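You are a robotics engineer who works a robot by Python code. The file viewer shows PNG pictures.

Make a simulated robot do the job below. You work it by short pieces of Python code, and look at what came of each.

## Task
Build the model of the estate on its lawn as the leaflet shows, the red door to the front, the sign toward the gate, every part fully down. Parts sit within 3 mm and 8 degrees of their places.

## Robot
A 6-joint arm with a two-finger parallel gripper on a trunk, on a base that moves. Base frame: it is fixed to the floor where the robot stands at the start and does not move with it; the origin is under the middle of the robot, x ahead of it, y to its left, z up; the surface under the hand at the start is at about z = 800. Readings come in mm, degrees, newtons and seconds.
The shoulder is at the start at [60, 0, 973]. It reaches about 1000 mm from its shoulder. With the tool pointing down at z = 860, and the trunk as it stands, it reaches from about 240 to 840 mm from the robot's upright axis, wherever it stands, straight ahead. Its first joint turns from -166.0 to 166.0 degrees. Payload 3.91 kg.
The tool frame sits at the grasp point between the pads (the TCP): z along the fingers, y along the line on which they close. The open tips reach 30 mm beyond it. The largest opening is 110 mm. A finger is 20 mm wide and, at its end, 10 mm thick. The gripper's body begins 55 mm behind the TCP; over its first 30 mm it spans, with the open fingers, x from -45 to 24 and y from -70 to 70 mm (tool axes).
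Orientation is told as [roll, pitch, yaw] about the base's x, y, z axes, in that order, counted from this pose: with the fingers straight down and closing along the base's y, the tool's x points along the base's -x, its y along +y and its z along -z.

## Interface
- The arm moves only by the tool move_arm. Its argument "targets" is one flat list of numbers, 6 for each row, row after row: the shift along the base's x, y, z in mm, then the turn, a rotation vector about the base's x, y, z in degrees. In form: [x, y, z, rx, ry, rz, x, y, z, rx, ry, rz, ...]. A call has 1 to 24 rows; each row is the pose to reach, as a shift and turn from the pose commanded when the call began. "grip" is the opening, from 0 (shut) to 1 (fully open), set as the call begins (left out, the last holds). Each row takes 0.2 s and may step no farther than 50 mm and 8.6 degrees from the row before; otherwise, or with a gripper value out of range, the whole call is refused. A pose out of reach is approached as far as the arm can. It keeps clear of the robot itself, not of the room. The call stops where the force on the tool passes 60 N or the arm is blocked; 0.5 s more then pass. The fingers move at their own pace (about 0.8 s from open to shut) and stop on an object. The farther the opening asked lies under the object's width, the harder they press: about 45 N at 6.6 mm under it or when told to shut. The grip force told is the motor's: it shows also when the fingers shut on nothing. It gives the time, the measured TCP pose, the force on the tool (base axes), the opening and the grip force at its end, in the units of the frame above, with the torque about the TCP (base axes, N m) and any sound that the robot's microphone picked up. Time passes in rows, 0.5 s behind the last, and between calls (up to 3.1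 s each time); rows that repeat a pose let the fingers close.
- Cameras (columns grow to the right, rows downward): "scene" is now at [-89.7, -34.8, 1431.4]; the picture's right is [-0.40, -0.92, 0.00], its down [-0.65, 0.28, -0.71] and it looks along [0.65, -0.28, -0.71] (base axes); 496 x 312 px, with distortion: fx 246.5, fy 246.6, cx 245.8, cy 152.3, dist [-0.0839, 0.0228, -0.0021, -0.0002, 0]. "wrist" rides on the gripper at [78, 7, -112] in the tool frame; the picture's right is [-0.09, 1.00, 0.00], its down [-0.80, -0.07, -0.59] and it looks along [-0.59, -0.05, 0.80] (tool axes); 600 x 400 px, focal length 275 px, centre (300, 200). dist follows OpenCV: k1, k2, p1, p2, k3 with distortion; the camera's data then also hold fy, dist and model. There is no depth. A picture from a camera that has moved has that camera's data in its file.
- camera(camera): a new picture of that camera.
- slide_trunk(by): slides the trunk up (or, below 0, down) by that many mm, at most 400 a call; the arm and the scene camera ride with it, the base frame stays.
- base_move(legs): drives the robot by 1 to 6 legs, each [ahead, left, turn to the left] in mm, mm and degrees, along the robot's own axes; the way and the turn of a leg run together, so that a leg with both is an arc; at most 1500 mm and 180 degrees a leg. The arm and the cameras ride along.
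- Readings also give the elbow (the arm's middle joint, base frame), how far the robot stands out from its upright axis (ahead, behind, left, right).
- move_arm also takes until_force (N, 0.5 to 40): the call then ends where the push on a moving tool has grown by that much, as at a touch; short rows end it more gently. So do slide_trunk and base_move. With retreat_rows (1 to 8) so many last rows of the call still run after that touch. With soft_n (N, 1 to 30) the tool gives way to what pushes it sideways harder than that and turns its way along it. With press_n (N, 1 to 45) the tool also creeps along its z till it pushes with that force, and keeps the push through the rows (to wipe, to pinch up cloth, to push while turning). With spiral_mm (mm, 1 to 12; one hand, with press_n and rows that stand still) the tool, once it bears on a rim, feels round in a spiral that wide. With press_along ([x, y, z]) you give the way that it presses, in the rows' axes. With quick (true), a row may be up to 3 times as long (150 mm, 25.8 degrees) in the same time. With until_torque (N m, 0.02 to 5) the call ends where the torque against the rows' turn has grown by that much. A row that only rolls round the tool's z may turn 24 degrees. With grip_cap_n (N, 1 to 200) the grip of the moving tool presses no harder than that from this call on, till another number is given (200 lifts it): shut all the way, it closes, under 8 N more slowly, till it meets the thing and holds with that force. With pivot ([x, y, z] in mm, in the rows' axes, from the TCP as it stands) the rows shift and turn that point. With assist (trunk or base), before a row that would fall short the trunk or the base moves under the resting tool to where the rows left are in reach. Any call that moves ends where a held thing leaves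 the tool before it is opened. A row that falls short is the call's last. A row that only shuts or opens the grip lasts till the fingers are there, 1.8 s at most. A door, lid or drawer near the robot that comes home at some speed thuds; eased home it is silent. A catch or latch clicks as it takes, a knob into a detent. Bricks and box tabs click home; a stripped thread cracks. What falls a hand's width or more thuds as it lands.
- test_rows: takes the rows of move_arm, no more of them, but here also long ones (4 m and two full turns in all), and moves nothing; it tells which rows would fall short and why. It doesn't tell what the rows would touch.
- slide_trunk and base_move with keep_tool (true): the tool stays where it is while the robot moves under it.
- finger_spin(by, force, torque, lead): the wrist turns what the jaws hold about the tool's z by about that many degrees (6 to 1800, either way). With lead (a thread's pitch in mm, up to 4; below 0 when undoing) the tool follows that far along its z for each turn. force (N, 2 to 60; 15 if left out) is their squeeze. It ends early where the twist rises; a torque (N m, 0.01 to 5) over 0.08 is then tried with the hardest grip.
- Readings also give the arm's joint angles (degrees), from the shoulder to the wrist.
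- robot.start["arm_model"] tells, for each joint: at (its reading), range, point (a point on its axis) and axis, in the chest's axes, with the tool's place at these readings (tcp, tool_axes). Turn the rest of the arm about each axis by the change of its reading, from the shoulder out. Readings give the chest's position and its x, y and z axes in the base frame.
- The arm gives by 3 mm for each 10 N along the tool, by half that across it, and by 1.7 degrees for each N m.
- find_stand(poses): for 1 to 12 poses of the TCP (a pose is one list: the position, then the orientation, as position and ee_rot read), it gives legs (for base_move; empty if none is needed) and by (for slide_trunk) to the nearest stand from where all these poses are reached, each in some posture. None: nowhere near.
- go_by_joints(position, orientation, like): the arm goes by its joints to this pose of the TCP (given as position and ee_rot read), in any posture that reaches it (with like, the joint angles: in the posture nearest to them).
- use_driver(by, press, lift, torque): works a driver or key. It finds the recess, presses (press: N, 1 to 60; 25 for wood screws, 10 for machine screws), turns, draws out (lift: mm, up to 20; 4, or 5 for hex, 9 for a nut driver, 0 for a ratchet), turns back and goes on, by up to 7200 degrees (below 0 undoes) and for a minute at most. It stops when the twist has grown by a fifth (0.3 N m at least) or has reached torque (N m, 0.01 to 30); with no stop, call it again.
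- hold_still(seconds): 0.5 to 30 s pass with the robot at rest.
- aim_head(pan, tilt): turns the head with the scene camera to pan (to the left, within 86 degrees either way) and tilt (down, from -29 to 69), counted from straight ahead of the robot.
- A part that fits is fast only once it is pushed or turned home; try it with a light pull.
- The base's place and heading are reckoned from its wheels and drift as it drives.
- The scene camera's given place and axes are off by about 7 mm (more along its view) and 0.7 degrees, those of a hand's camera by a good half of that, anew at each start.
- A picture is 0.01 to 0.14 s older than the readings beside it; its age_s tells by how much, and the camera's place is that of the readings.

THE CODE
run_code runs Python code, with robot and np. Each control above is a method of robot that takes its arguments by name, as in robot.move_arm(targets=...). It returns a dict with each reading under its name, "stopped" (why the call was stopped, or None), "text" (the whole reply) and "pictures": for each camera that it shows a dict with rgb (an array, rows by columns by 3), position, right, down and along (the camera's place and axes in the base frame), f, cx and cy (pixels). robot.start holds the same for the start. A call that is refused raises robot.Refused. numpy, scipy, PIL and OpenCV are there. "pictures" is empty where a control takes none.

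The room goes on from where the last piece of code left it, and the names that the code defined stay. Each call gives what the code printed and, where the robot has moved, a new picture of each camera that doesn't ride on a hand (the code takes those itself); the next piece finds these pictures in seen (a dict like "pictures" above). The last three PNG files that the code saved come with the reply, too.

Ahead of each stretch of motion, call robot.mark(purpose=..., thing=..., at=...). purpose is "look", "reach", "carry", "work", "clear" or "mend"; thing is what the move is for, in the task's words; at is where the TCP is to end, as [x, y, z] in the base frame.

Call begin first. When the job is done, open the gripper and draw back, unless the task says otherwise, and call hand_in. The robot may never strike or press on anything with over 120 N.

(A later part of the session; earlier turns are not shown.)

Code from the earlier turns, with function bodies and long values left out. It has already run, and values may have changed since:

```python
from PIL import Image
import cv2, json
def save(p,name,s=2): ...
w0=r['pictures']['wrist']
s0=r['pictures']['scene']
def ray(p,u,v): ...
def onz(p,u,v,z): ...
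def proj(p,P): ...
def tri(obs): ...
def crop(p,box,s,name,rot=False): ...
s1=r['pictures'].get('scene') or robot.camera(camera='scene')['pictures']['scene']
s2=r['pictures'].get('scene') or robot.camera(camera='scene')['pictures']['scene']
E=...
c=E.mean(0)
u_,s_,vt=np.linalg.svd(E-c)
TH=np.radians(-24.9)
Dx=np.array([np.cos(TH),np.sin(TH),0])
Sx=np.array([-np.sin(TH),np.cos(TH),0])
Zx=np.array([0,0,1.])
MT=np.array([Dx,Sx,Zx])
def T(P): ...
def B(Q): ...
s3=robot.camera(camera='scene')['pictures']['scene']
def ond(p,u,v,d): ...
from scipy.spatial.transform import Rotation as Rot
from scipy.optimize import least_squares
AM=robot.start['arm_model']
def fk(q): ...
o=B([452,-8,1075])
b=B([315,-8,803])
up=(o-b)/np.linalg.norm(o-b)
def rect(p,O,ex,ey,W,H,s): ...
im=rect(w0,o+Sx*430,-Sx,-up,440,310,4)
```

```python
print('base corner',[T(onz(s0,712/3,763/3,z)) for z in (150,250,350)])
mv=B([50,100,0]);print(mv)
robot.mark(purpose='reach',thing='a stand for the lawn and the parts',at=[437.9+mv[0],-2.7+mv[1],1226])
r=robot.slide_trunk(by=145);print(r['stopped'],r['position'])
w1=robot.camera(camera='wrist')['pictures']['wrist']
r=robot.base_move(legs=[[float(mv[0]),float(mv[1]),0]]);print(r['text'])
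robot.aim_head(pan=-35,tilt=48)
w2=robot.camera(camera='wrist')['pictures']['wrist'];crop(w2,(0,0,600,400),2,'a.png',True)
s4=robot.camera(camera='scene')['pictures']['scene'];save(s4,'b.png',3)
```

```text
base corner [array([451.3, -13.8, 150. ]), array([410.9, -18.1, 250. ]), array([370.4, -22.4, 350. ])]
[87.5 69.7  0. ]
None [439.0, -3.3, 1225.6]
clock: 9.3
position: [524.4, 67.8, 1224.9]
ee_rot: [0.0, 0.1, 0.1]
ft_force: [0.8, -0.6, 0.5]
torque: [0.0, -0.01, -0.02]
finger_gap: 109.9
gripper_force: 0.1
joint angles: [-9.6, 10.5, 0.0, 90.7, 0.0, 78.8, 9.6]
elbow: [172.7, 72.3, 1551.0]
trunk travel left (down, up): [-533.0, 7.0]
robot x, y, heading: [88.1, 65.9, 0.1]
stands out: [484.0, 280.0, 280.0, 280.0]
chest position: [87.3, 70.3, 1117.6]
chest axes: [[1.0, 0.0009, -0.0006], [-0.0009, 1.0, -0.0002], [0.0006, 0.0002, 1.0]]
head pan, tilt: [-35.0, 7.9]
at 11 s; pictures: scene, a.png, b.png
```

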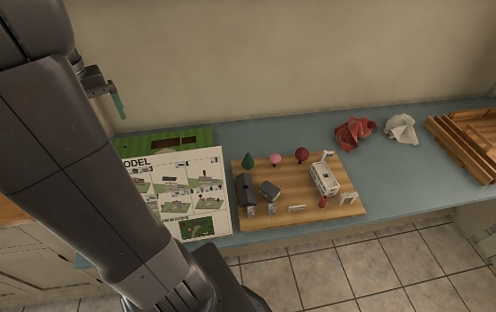

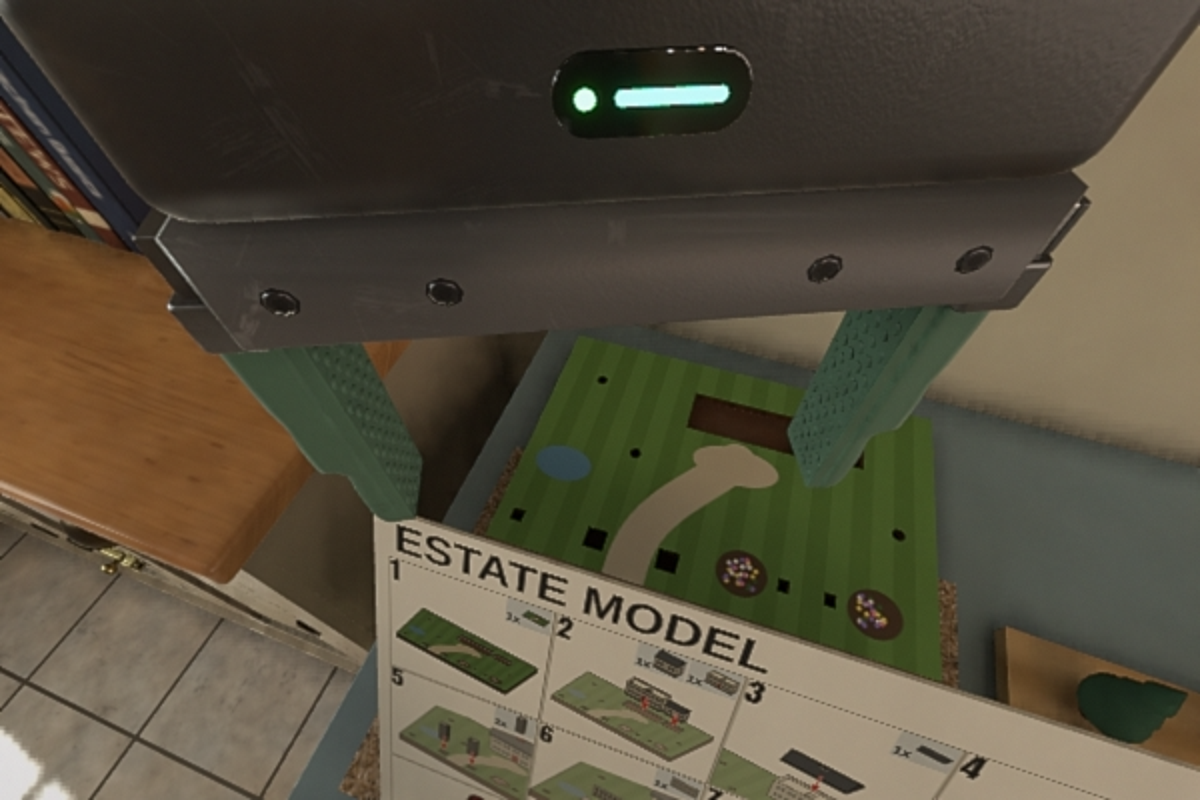

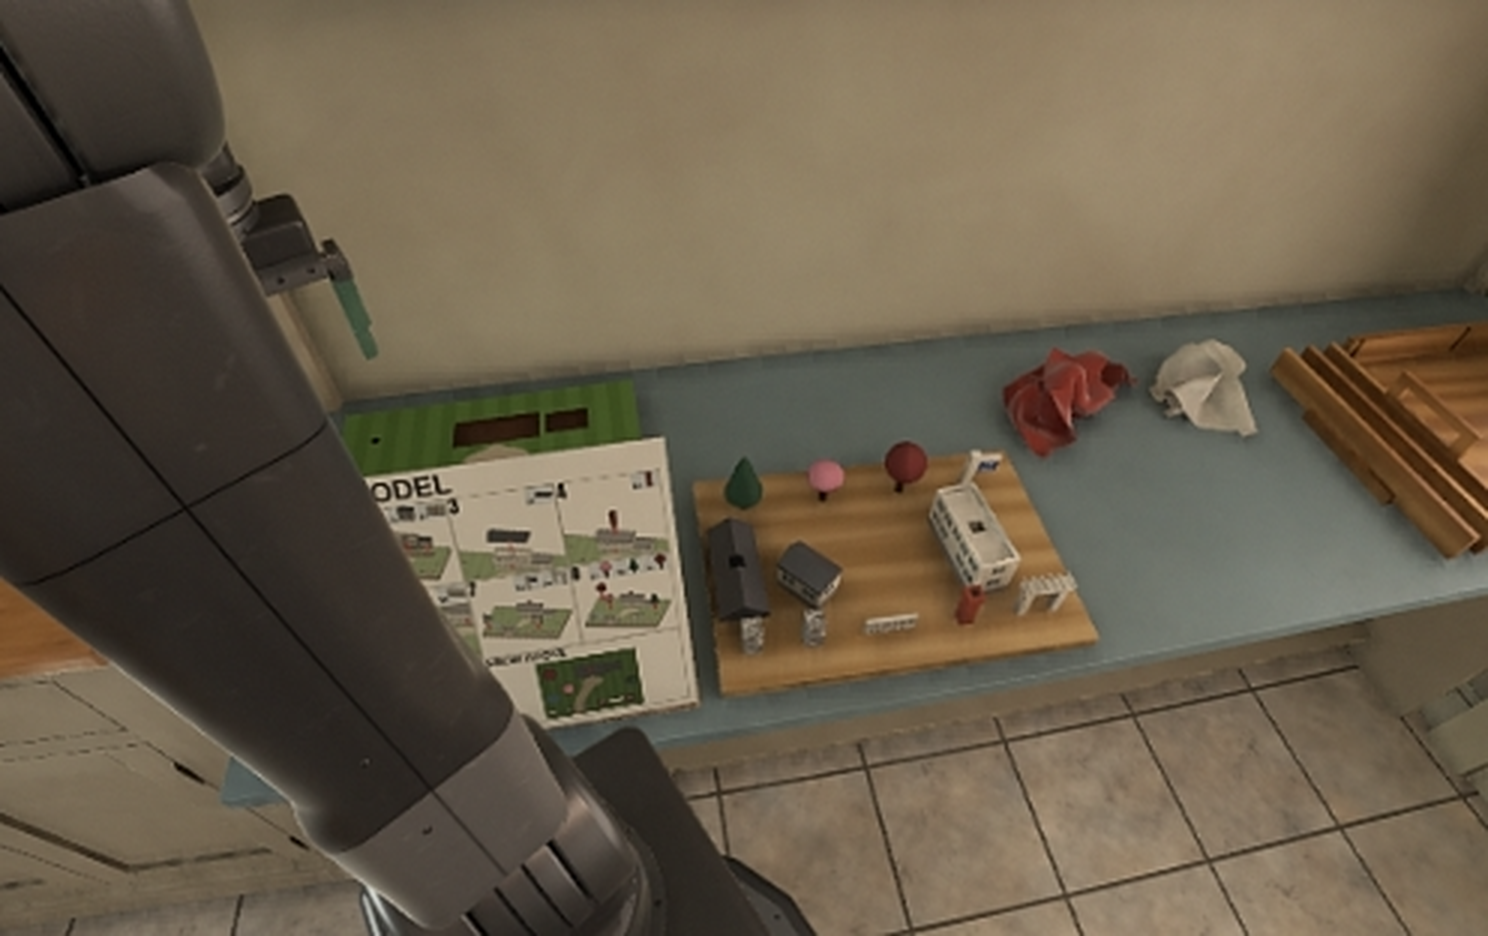

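```python
from scipy.spatial.transform import Slerp
R0=np.diag([-1.,1,-1])
def Rtool(e): return Rot.from_euler('xyz',e,degrees=True).as_matrix()@R0
ST={}
def upd(r):
    if 'position' in r: ST.update({k:v for k,v in r.items() if k!='pictures'})
    return r
upd(r)
print(robot.camera(camera='wrist').keys())
def RY(psi,tilt=None):
    # tool rotation for table-yaw psi, optional tilt rotvec (deg, table axes)
    R=Rot.from_euler('z',psi+np.degrees(TH),degrees=True).as_matrix()@R0
    if tilt is not None: R=Rot.from_rotvec(B(tilt),degrees=True).as_matrix()@R
    return R
def cur(): return np.array(ST['position'],float),Rtool(ST['ee_rot'])
def chest(): return np.array(ST['chest position'],float),np.array(ST['chest axes']).T
def ik(P,R,q0):
    c,C=chest();Pc=C.T@(P-c);Rc=C.T@R
    def f(x):
        q=np.insert(x,2,0);_,p,Rr=fk(q)
        return np.r_[p-Pc,Rot.from_matrix(Rr@Rc.T).as_rotvec()*300]
    s=least_squares(f,np.delete(np.array(q0,float),2));return np.insert(s.x,2,0),np.abs(s.fun).max()
def linkpts(q):
    c,C=chest();o,p,R=fk(q)
    W=lambda i,x:T(c+C@(o[i][0]@np.array(x,float)+o[i][1]))
    return dict(sh=W(1,[59.6,0,0]),el=W(1,[88.2,4.8,432.1]),f0=W(3,[88,4.8,381]),f1=W(4,[426.6,61.6,312.8]),wr=W(4,[437.6,-2.6,312.8]),
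                fl=W(5,[437.6,-2.6,200]),cam=W(6,[359.7,4.4,219.8]),tcp=W(6,AM['tcp']),gl=W(6,[447,60,180]),gr=W(6,[447,-65,180]),tl=W(6,[437.7,57,85]),tr=W(6,[437.7,-62,85]))
def d_leaf(P):
    a=np.array([315,803.]);b=np.array([455,1078.]);x=P[:,[0,2]]-a;t=np.clip(x@(b-a)/((b-a)@(b-a)),0,1)
    return np.hypot(np.linalg.norm(x-t[:,None]*(b-a),axis=1),np.maximum(0,np.maximum(-10-P[:,1],P[:,1]-418)))
def d_box(P,lo,hi): return np.linalg.norm(np.maximum(0,np.maximum(np.array(lo)-P,P-np.array(hi))),axis=1)
CAPS=[('sh','el',75),('f0','f1',50),('f1','wr',50),('wr','fl',45),('cam','cam',30),('gl','gr',35),('gl','tl',12),('gr','tr',12)]
def clear(q):
    L=linkpts(q);res=[]
    for a,b,rad in CAPS:
        P=np.linspace(L[a],L[b],20)
        res+=[(d_leaf(P).min()-rad,a+b,'leaflet'),(d_box(P,[580,-2000,1475],[900,600,1900]).min()-rad,a+b,'shelf'),
              (d_box(P,[590,440,1415],[900,490,1500]).min()-rad,a+b,'bracket'),(d_box(P,[825,445,800],[900,490,1500]).min()-rad,a+b,'upright'),(865-P[:,0].max()-rad,a+b,'wall')]
    return min(res)
def plan(wps,v=44.,w=7.8,blend=40.,start=None):
    # wps: list of (table xyz, R). returns list of (P base,R) rows, eased and corner-rounded
    P0,Rs=start or cur()
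    Ps=[P0]+[B(p) for p,_ in wps];Rr=[Rs]+[R for _,R in wps]
    dur=[max(np.linalg.norm(Ps[i+1]-Ps[i])/v,np.degrees(Rot.from_matrix(Rr[i+1]@Rr[i].T).magnitude())/w,1e-3) for i in range(len(wps))]
    tt=np.r_[0,np.cumsum(dur)];sl=Slerp(tt,Rot.from_matrix(np.array(Rr)));Ps=np.array(Ps);Tt=tt[-1]
    h0=blend/v
    def at(t):
        h=min(h0,t,Tt-t);ts=np.clip(t+np.linspace(-h,h,15),0,Tt)
        return np.array([np.interp(ts,tt,Ps[:,k]).mean() for k in range(3)]),sl(ts).mean().as_matrix()
    n=1
    while True:
        k=np.arange(n);sp=np.minimum(1,np.minimum(0.4+0.4*k,0.2+0.33*(n-1-k)))
        if sp.sum()>=Tt:break
        n+=1
    return [at(min(t,Tt)) for t in np.cumsum(sp)/sp.sum()*Tt]
def check(rows,verbose=True):
    q=np.array(ST['joint angles']);worst=(1e9,);em=0;lim=1e9
    rg=np.delete(np.array(AM['range']),2,0)
    for P,R in rows:
        q,e=ik(P,R,q);em=max(em,e);c=clear(q)
        x=np.delete(q,2);lim=min(lim,(x-rg[:,0]).min(),(rg[:,1]-x).min())
        if c[0]<worst[0]:worst=c+(T(P),)
    if verbose:print('rows',len(rows),'clear',round(worst[0]),worst[1:],'ikerr',round(em,1),'jointmargin',round(lim),'q',q)
    return worst[0],em,lim
def rel(rows,P0,Rs): return [float(x) for P,R in rows for x in np.r_[P-P0,Rot.from_matrix(R@Rs.T).as_rotvec(degrees=True)]]
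def stat(r=None):
    r=r or ST
    print('t',r['clock'],'T',T(r['position']),'rot',r['ee_rot'],'psi',round(r['ee_rot'][2]-np.degrees(TH),1),'F',T(r['ft_force']),'tq',r['torque'],'gap',r['finger_gap'],'gf',r['gripper_force'],'stop',r['stopped'])
    for l in r['text'].split('\n'):
        if not any(l.startswith(k) for k in ('clock','position','ee_rot','ft_force','torque','finger_gap','gripper_force','joint a','elbow','trunk tr','robot x','stands','chest','head pan')): print('  >',l)
def go(wps,grip=None,minclear=10,v=44.,blend=40.,**kw):
    rows=plan(wps,v=v,blend=blend);c,e,l=check(rows)
    assert c>=minclear and e<1 and l>1,'unsafe path'
    P0,Rs=cur()
    while rows:
        k=len(rows) if len(rows)<=24 else 24
        a=dict(targets=rel(rows[:k],P0,Rs),**kw)
        if grip is not None:a['grip']=grip/110.
        r=upd(robot.move_arm(**a))
        if r['stopped']:break
        P0,Rs=rows[k-1];rows=rows[k:]
    stat();return r
PICS={}
def snap(n,show=True):
    p=robot.camera(camera='wrist')['pictures']['wrist'];p['P'],p['R']=cur();p['gap']=ST['finger_gap'];PICS[n]=p
    if show:
        im=Image.fromarray(np.clip(255*(p['rgb']/255.)**0.8*1.15,0,255).astype(np.uint8)).resize((1800,1200),Image.BICUBIC);im.save(n+'.png')
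    return p
p=snap('w2',False)
print(p['R'].T@(p['position']-p['P']))
for n,(u,v) in dict(maple=(602,380),cherry=(635,453),sign=(517,514),pl=(595,538),pr=(667,560),a1=(783,585),a2=(830,600),fir=(898,535),FL=(579,337),FR=(933,421)).items():
    print(n,T(onz(p,600-u/2,400-v/2,822)))
check(plan([([540,290,1150],RY(-10)),([670,340,1060],RY(-90))]))
for t in ([588,395,880],[588,300,870],[785,390,880]):
    for ps in (0,-90,90):
        q,e=ik(B(t),RY(ps),ST['joint angles']);print(t,ps,q,round(e,1),clear(q))
```

```text
dict_keys(['stopped', 'text', 'taken', 'pictures'])
[  78.1    6.7 -111.4]
maple [759.6 392.3 822. ]
cherry [676.6 324.5 822. ]
sign [568.1 414.6 822. ]
pl [571.  331.9 822. ]
pr [573.7 259.5 822. ]
a1 [587.5 151.4 822. ]
a2 [588.3 108.8 822. ]
fir [675.4  52.5 822. ]
FL [815.3 443.4 822. ]
FR [831.2  20.4 822. ]
rows 17 clear 69 ('f1wr', 'shelf', array([ 513.1,  287.8, 1171.7])) ikerr 0.0 jointmargin 37 q [ -2.   47.9   0.   63.6   0.   68.5 116.9]
[588, 395, 880] 0 [-10.9  58.8   0.   78.3   0.   42.9  35.8] 0.0 (np.float64(30.34785717337195), 'f0f1', 'leaflet')
[588, 395, 880] -90 [-10.9  58.8   0.   78.3   0.   42.9 125.8] 0.0 (np.float64(30.371614846307395), 'f0f1', 'leaflet')
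[588, 395, 880] 90 [-10.9  58.8   0.   78.3   0.   42.9 -54.2] 0.0 (np.float64(30.37188592507681), 'f0f1', 'leaflet')
[588, 300, 870] 0 [-2.1 57.2  0.  85.9  0.  36.9 27.1] 0.0 (np.float64(34.43524889600309), 'f0f1', 'leaflet')
[588, 300, 870] -90 [ -2.1  57.2   0.   85.9   0.   36.9 117.1] 0.0 (np.float64(34.457962248187556), 'f0f1', 'leaflet')
[588, 300, 870] 90 [ -2.1  57.2   0.   85.9   0.   36.9 -62.9] 0.0 (np.float64(34.464631568688276), 'f0f1', 'leaflet')
[785, 390, 880] 0 [-1.4 77.5  0.  33.3  0.  69.2 26.3] 0.0 (np.float64(-4.3368402484834405), 'glgr', 'upright')
[785, 390, 880] -90 [ -1.4  77.5   0.   33.3   0.   69.2 116.3] 0.0 (np.float64(-17.600761441651457), 'glgr', 'wall')
[785, 390, 880] 90 [ -1.4  77.5   0.   33.3   0.   69.2 -63.7] 0.0 (np.float64(-17.400763203564225), 'glgr', 'wall')
at 11 s; pictures: none, as the robot has not moved
```

```python
def mark(purpose,thing,t): robot.mark(purpose=purpose,thing=thing,at=[round(float(x),1) for x in B(t)])
mark('look',"the lawn's holes",[700,190,990])
go([([540,295,1150],RY(-10)),([655,365,1020],RY(-88))]);snap('l1')
go([([700,190,990],RY(2))]);snap('l2')
s5=robot.camera(camera='scene')['pictures']['scene'];crop(s5,(0,0,300,220),4,'a.png')
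```

```text
rows 17 clear 69 ('f1wr', 'shelf', array([ 512. ,  291.2, 1172.6])) ikerr 0.0 jointmargin 37 q [ -4.7  50.2   0.   66.5   0.   63.3 117.7]
t 15.2 T [ 655.4  364.7 1019.5] rot [0.0, -0.2, -112.9] psi -88.0 F [-0.6 -0.5  0. ] tq [0.02, 0.0, -0.02] gap 109.9 gf 0.1 stop None
  > joints allow a turn about the tool's z of: [50.0, -290.0]
rows 14 clear 102 ('glgr', 'wall', array([ 671.3,  302.5, 1009. ])) ikerr 0.0 jointmargin 52 q [12.5 52.4  0.  68.   0.  59.6 10.5]
t 18.9 T [700.8 189.  991.1] rot [0.0, 0.3, -23.0] psi 1.9 F [0.1 0.7 0.3] tq [-0.06, 0.0, 0.01] gap 109.9 gf 0.1 stop None
  > joints allow a turn about the tool's z of: [160.0, -180.0]
at 19 s; pictures: scene, l1.png, l2.png, a.png
```

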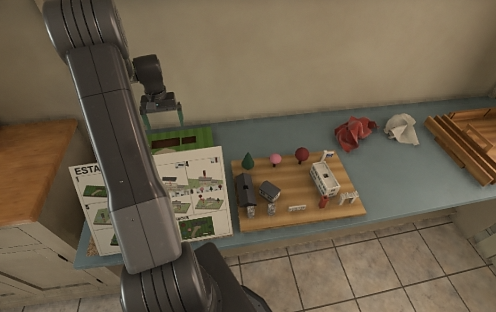

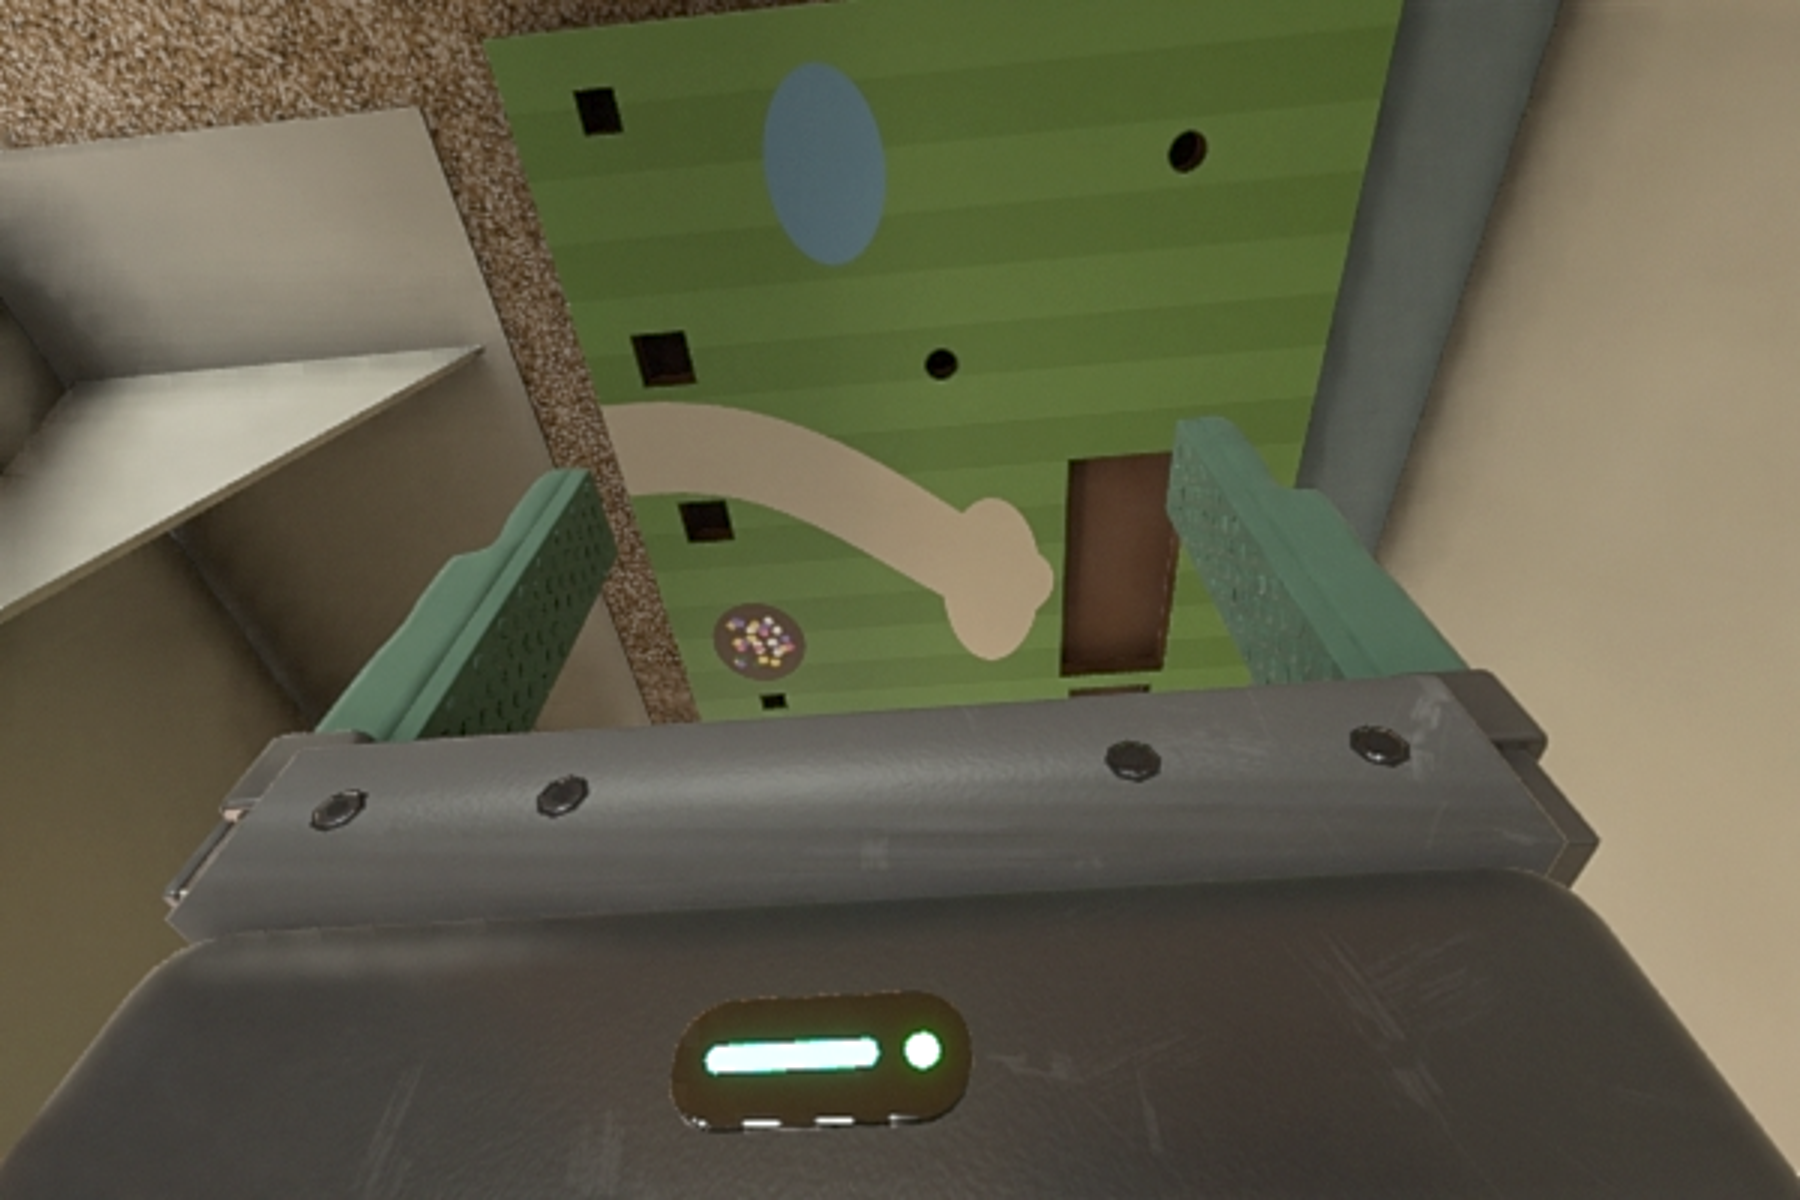

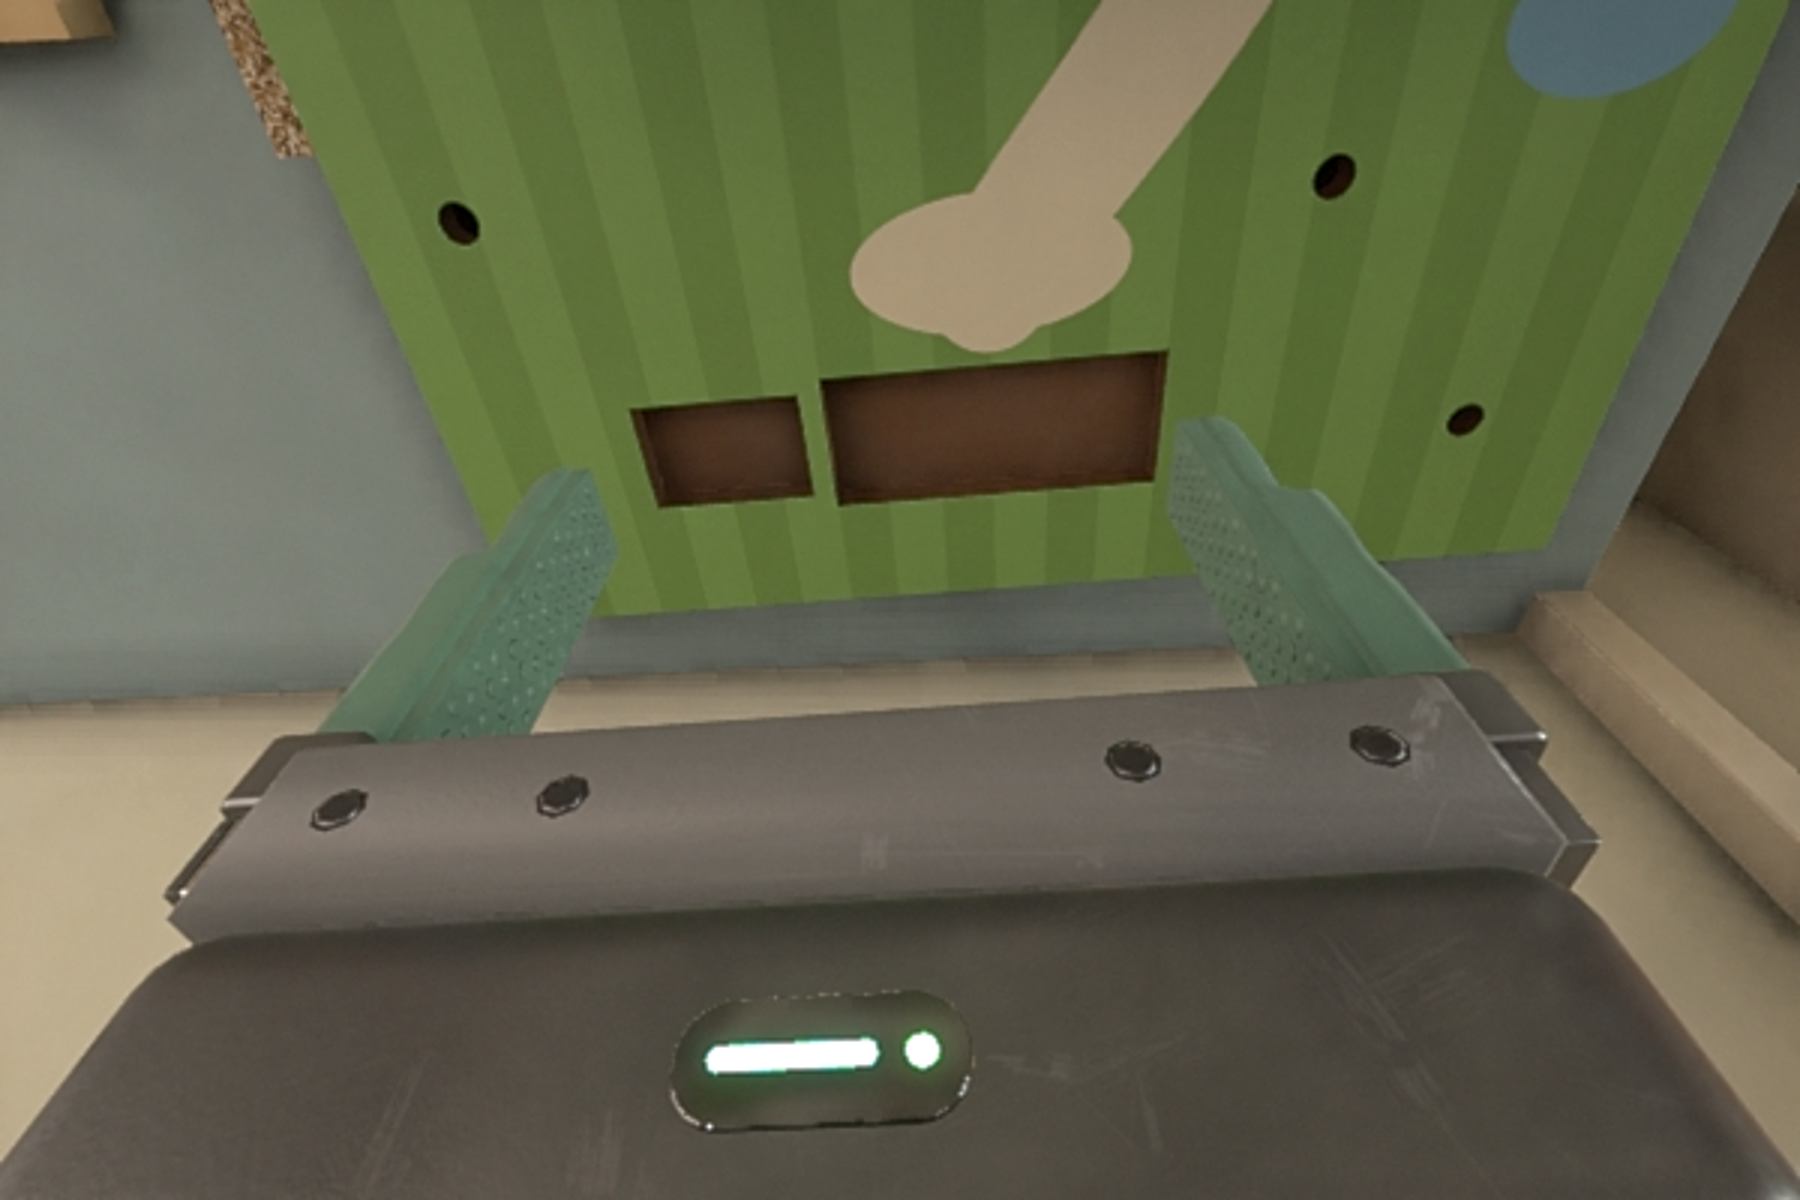

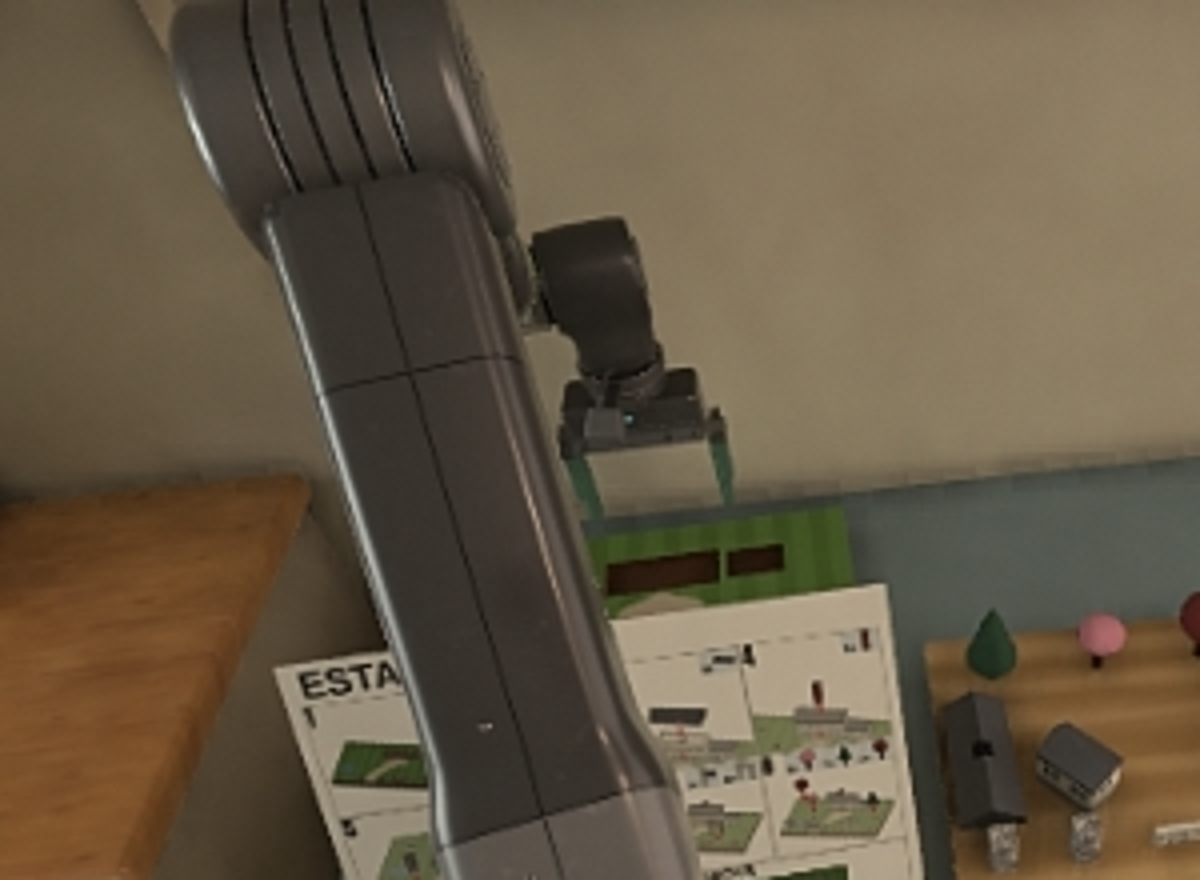

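```python
print('house top',tri([(s0,140+1217/6,90+448/6),(s2,115+917/8,125+300/8),(s4,977/3,526/3)]))
for uv in [(935,491),(971,484),(1021,561),(980,569),(977,526)]: print(T(onz(s4,uv[0]/3,uv[1]/3,880)))
def d_leaf(P):
    def seg(a,b):
        a=np.array(a,float);b=np.array(b,float);x=P[:,[0,2]]-a;t=np.clip(x@(b-a)/((b-a)@(b-a)),0,1);return np.linalg.norm(x-t[:,None]*(b-a),axis=1)
    return np.hypot(np.minimum(seg([315,803],[455,1078]),seg([512,805],[435,1030])),np.maximum(0,np.maximum(-10-P[:,1],P[:,1]-418)))
mark('reach','the house',[490,-370,990])
go([([610,-90,1020],RY(1)),([450,-200,1020],RY(0))],blend=70);snap('b1')
```

```text
house top (array([ 247. , -504.7,  881.8]), [2.1, 2.9, 1.1])
[ 496.6 -322.9  880. ]
[ 499.2 -370.9  880. ]
[ 381.1 -384.4  880. ]
[ 379.7 -333.8  880. ]
[ 437.1 -353.5  880. ]
rows 14 clear 73 ('glgr', 'leaflet', array([ 504.3, -162.6, 1020. ])) ikerr 0.0 jointmargin 55 q [ 60.4  37.2   0.   91.8   0.1  51.  -35.5]
t 22.4 T [ 449.2 -199.7 1020.7] rot [0.1, 0.1, -24.7] psi 0.2 F [0.3 1.2 0. ] tq [0.02, 0.01, -0.01] gap 109.9 gf 0.0 stop None
  > joints allow a turn about the tool's z of: [200.0, -130.0]
at 22 s; pictures: scene, b1.png
```

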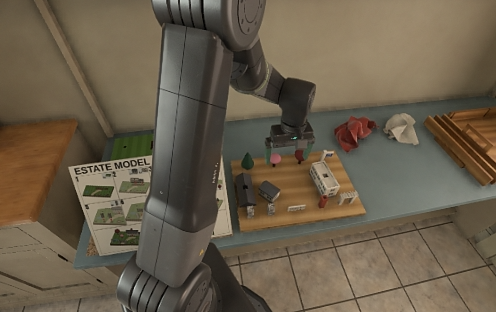

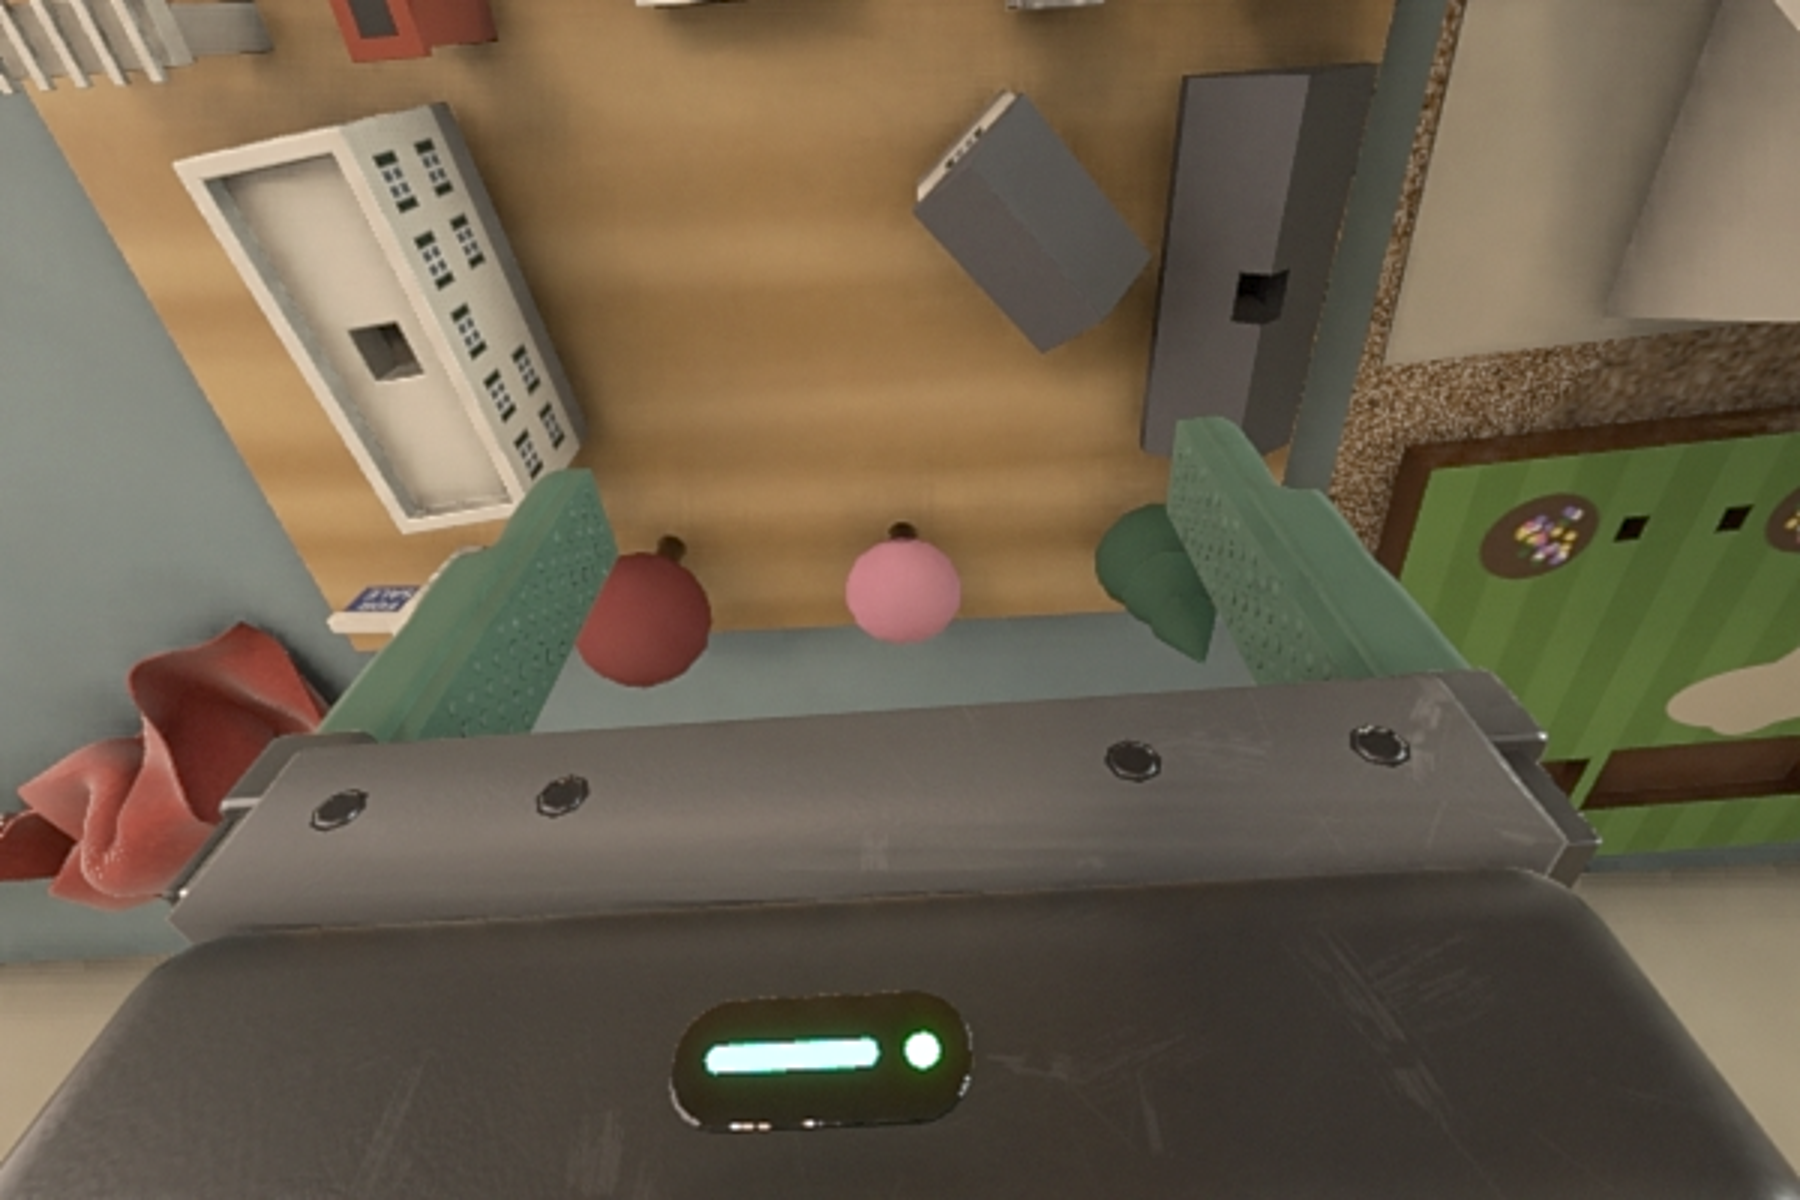

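```python
mark('reach','the house',[400,-357,985])
go([([395,-357,985],RY(5))]);snap('b2')
```

```text
rows 7 clear 106 ('glgr', 'leaflet', array([ 444.7, -212.8, 1017.7])) ikerr 0.0 jointmargin 60 q [ 77.   48.8   0.   76.3  -0.   54.8 -57.1]
t 24.2 T [ 393.9 -357.6  984.1] rot [0.0, -0.1, -20.1] psi 4.8 F [-0.1  0.2 -0.6] tq [-0.01, 0.03, 0.0] gap 109.9 gf 0.0 stop None
  > joints allow a turn about the tool's z of: [230.0, -110.0]
at 24 s; pictures: scene, b2.png
```

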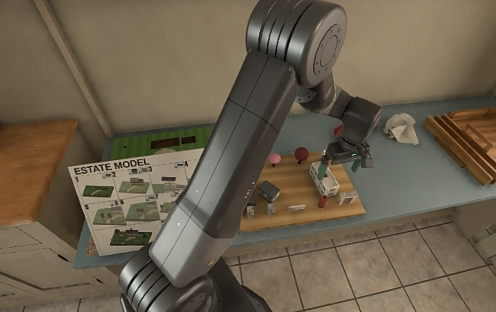

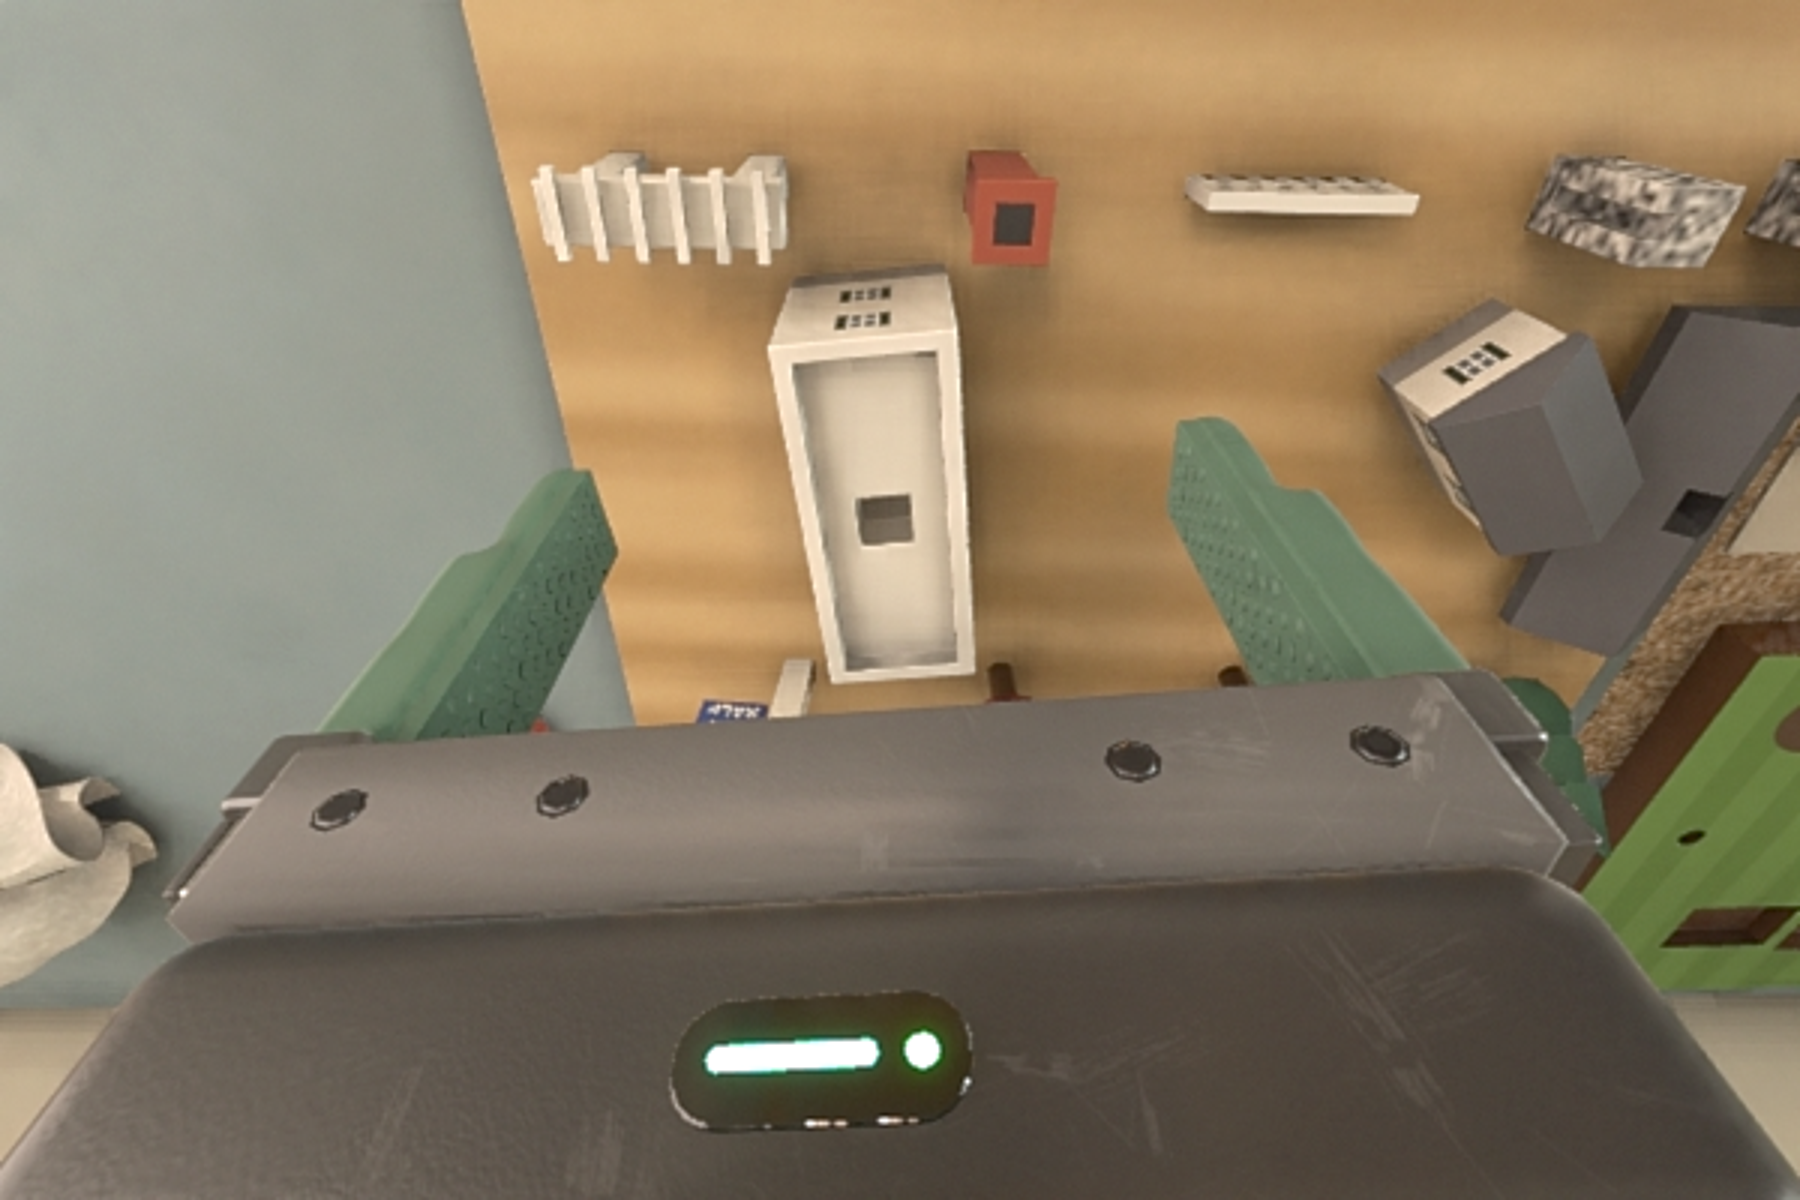

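```python
def Cm(p): return np.array([p['right'],p['down'],p['along']]).T
for n,p in PICS.items():
    print(n,np.round(p['R'].T@(p['position']-p['P']),2).tolist(),np.round(Rot.from_matrix(p['R'].T@Cm(p)).as_rotvec(degrees=True),2).tolist(),p['f'])
from scipy import ndimage as ndi
def samp(im,uv): return ndi.map_coordinates(im,[uv[...,1]-.5,uv[...,0]-.5],order=3,mode='nearest')
def gray(p,wt=(.3,.59,.11)): return p['rgb'].astype(float)@np.array(wt)
def edgepts(im,pts,nrm,w=2.5,sign=0):
    ts=np.arange(-w,w+.01,.1);uv=pts[:,None]+ts[None,:,None]*nrm[:,None]
    g=np.gradient(samp(im,uv),axis=1);g=ndi.gaussian_filter1d(g,3,axis=1);g=np.abs(g) if sign==0 else g*sign
    k=g.argmax(1);return pts+ts[k][:,None]*nrm,g.max(1)
def fitline(im,a,b,w=2.5,sign=0,m=1.5):
    a=np.array(a,float);b=np.array(b,float);L=np.linalg.norm(b-a);t=(b-a)/L;n=np.array([-t[1],t[0]])
    ss=np.linspace(m,L-m,max(5,int(L)));e,g=edgepts(im,a+ss[:,None]*t,np.tile(n,(len(ss),1)),w,sign)
    o=(e-a)@n
    c=least_squares(lambda c:np.r_[c[0]+c[1]*(ss-L/2)-o,c[1]*1.0],[np.median(o),0],loss='cauchy',f_scale=.3).x
    return a+n*(c[0]-c[1]*L/2),b+n*(c[0]+c[1]*L/2)
def inter(l1,l2):
    h=lambda l:np.cross(np.r_[l[0],1],np.r_[l[1],1]);x=np.cross(h(l1),h(l2));return x[:2]/x[2]
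def quad(p,c,sc=3,wt=(.3,.59,.11),w=2):
    im=gray(p,wt);c=np.array(c,float)/sc
    for _ in range(2):
        Ls=[fitline(im,c[i],c[(i+1)%4],w) for i in range(4)];c=np.array([inter(Ls[i-1],Ls[i]) for i in range(4)])
    return c
def blob(p,u,v,rmax,z=828,sign=1):
    # dark hole: centroid of its outline, taken in the level plane; returned as a pixel
    im=gray(p);c=np.array([u,v],float)
    for _ in range(3):
        a=np.linspace(0,2*np.pi,60,endpoint=False);n=np.c_[np.cos(a),np.sin(a)]
        e,g=edgepts(im,c+n*(rmax/2+.5),n,rmax/2,sign)
        W=np.array([onz(p,*x,z) for x in e]);m=cv2.moments(W[:,:2].astype(np.float32))
        c=proj(p,[m['m10']/m['m00'],m['m01']/m['m00'],z])[0]
    return c,abs(m['m00'])
OBS=[]
def addblobs(n,d):
    for k,(u,v,rm) in d.items():
        c,A=blob(PICS[n],u,v,rm);OBS.append((n,k,c,1.));print(n,k,c,'side',round(A**.5,1),'dia',round((A*4/np.pi)**.5,1))
f2=lambda u,v,r:(600-u/2,400-v/2,r);f3=lambda u,v,r:(u/3,v/3,r)
addblobs('w2',dict(Lmaple=f2(602,380,4),Lcherry=f2(635,453,5),Lsign=f2(517,514,6),Lpl=f2(595,538,7),Lpr=f2(667,560,8),La1=f2(783,585,6),La2=f2(830,600,6),Lfir=f2(898,535,5)))
addblobs('l1',dict(Lmaple=f3(1188,151,10),Lcherry=f3(941,363,8),Lsign=f3(598,111,13),Lpl=f3(663,358,15),Lpr=f3(706,521,12),La1=f3(774,701,6)))
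addblobs('l2',dict(Lmaple=f3(1465,419,9),Lcherry=f3(1335,175,11),Lfir=f3(459,223,11)))
addblobs('b1',dict(La1=f3(1733,518,8),La2=f3(1631,528,8)))
addblobs('b2',dict(Lfir=f3(1691,837,6)))
def addquad(n,names,c,wt=(.3,.59,.11),wgt=1.):
    q=quad(PICS[n],c,wt=wt);print(n,(q*3).round(1).tolist())
    for k,x in zip(names,q):
        if k: OBS.append((n,k,x,wgt))
addquad('l2',['LhNR','LhNL','LhFL','LhFR'],[(820,380),(1169,350),(1155,481),(838,505)])
addquad('l2',['LaNR','LaNL','LaFL','LaFR'],[(629,409),(798,395),(814,495),(659,507)])
addquad('l1',['LhNL',None,'LhFR','LhNR'],[(1069,460),(1188,452),(1163,669),(1060,675)])
addquad('b1',['HNR','HNL',None,'HFR'],[(174,163),(338,126),(521,515),(404,533)])
addquad('b2',['HNR','HNL','HFL','HFR'],[(768,347),(959,333),(975,673),(832,683)])
addquad('b1',['c1','c2','c3','c4'],[(346,329),(396,321),(424,374),(377,382)])
addquad('b2',['c1','c2','c3','c4'],[(855,497),(911,493),(915,541),(861,545)])
```

```text
w2 [78.08, 6.74, -111.36] [-27.63, -30.23, 91.55] 275.1
l1 [78.18, 6.87, -110.57] [-27.62, -30.26, 91.5] 275.1
l2 [79.21, 6.6, -110.89] [-27.81, -30.05, 91.38] 275.1
b1 [78.63, 7.27, -110.85] [-27.46, -30.17, 91.56] 275.1
b2 [78.75, 7.96, -111.34] [-27.54, -30.1, 91.5] 275.1
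w2 Lmaple [298.7 209.9] side 9.7 dia 11.0
w2 Lcherry [282.3 173.3] side 9.9 dia 11.2
w2 Lsign [341.1 142.7] side 11.9 dia 13.4
w2 Lpl [302.3 130.6] side 19.8 dia 22.4
w2 Lpr [266.4 119.5] side 20.1 dia 22.7
w2 La1 [208.2 106.9] side 11.0 dia 12.4
w2 La2 [184.9  99.8] side 10.9 dia 12.3
w2 Lfir [150.6 132.4] side 10.3 dia 11.6
l1 Lmaple [395.9  50.7] side 10.8 dia 12.2
l1 Lcherry [313.8 121.6] side 10.7 dia 12.1
l1 Lsign [199.6  37.3] side 12.6 dia 14.2
l1 Lpl [221.4 120. ] side 20.4 dia 23.0
l1 Lpr [235.6 174. ] side 20.2 dia 22.8
l1 La1 [258.  233.9] side 11.0 dia 12.5
l2 Lmaple [488.4 140.1] side 10.7 dia 12.0
l2 Lcherry [444.8  59. ] side 10.9 dia 12.3
l2 Lfir [153.1  74.6] side 10.9 dia 12.3
b1 La1 [578.  172.8] side 11.0 dia 12.4
b1 La2 [543.8 176.2] side 11.1 dia 12.5
b2 Lfir [563.8 279.2] side 10.1 dia 11.4
l2 [[818.6, 379.2], [1168.9, 349.6], [1154.6, 481.7], [837.9, 506.0]]
l2 [[628.6, 409.0], [798.0, 395.0], [814.2, 496.4], [658.0, 508.3]]
l1 [[1068.1, 459.9], [1191.6, 449.3], [1163.3, 670.7], [1059.4, 677.6]]
b1 [[169.8, 162.0], [341.3, 124.3], [518.0, 515.6], [402.4, 534.3]]
b2 [[766.8, 345.9], [957.6, 328.1], [975.5, 673.7], [831.4, 683.6]]
b1 [[346.5, 329.9], [396.8, 321.8], [425.0, 374.0], [377.1, 382.2]]
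b2 [[854.0, 498.6], [910.4, 494.0], [914.0, 541.6], [861.7, 546.3]]
at 24 s; pictures: none, as the robot has not moved
```

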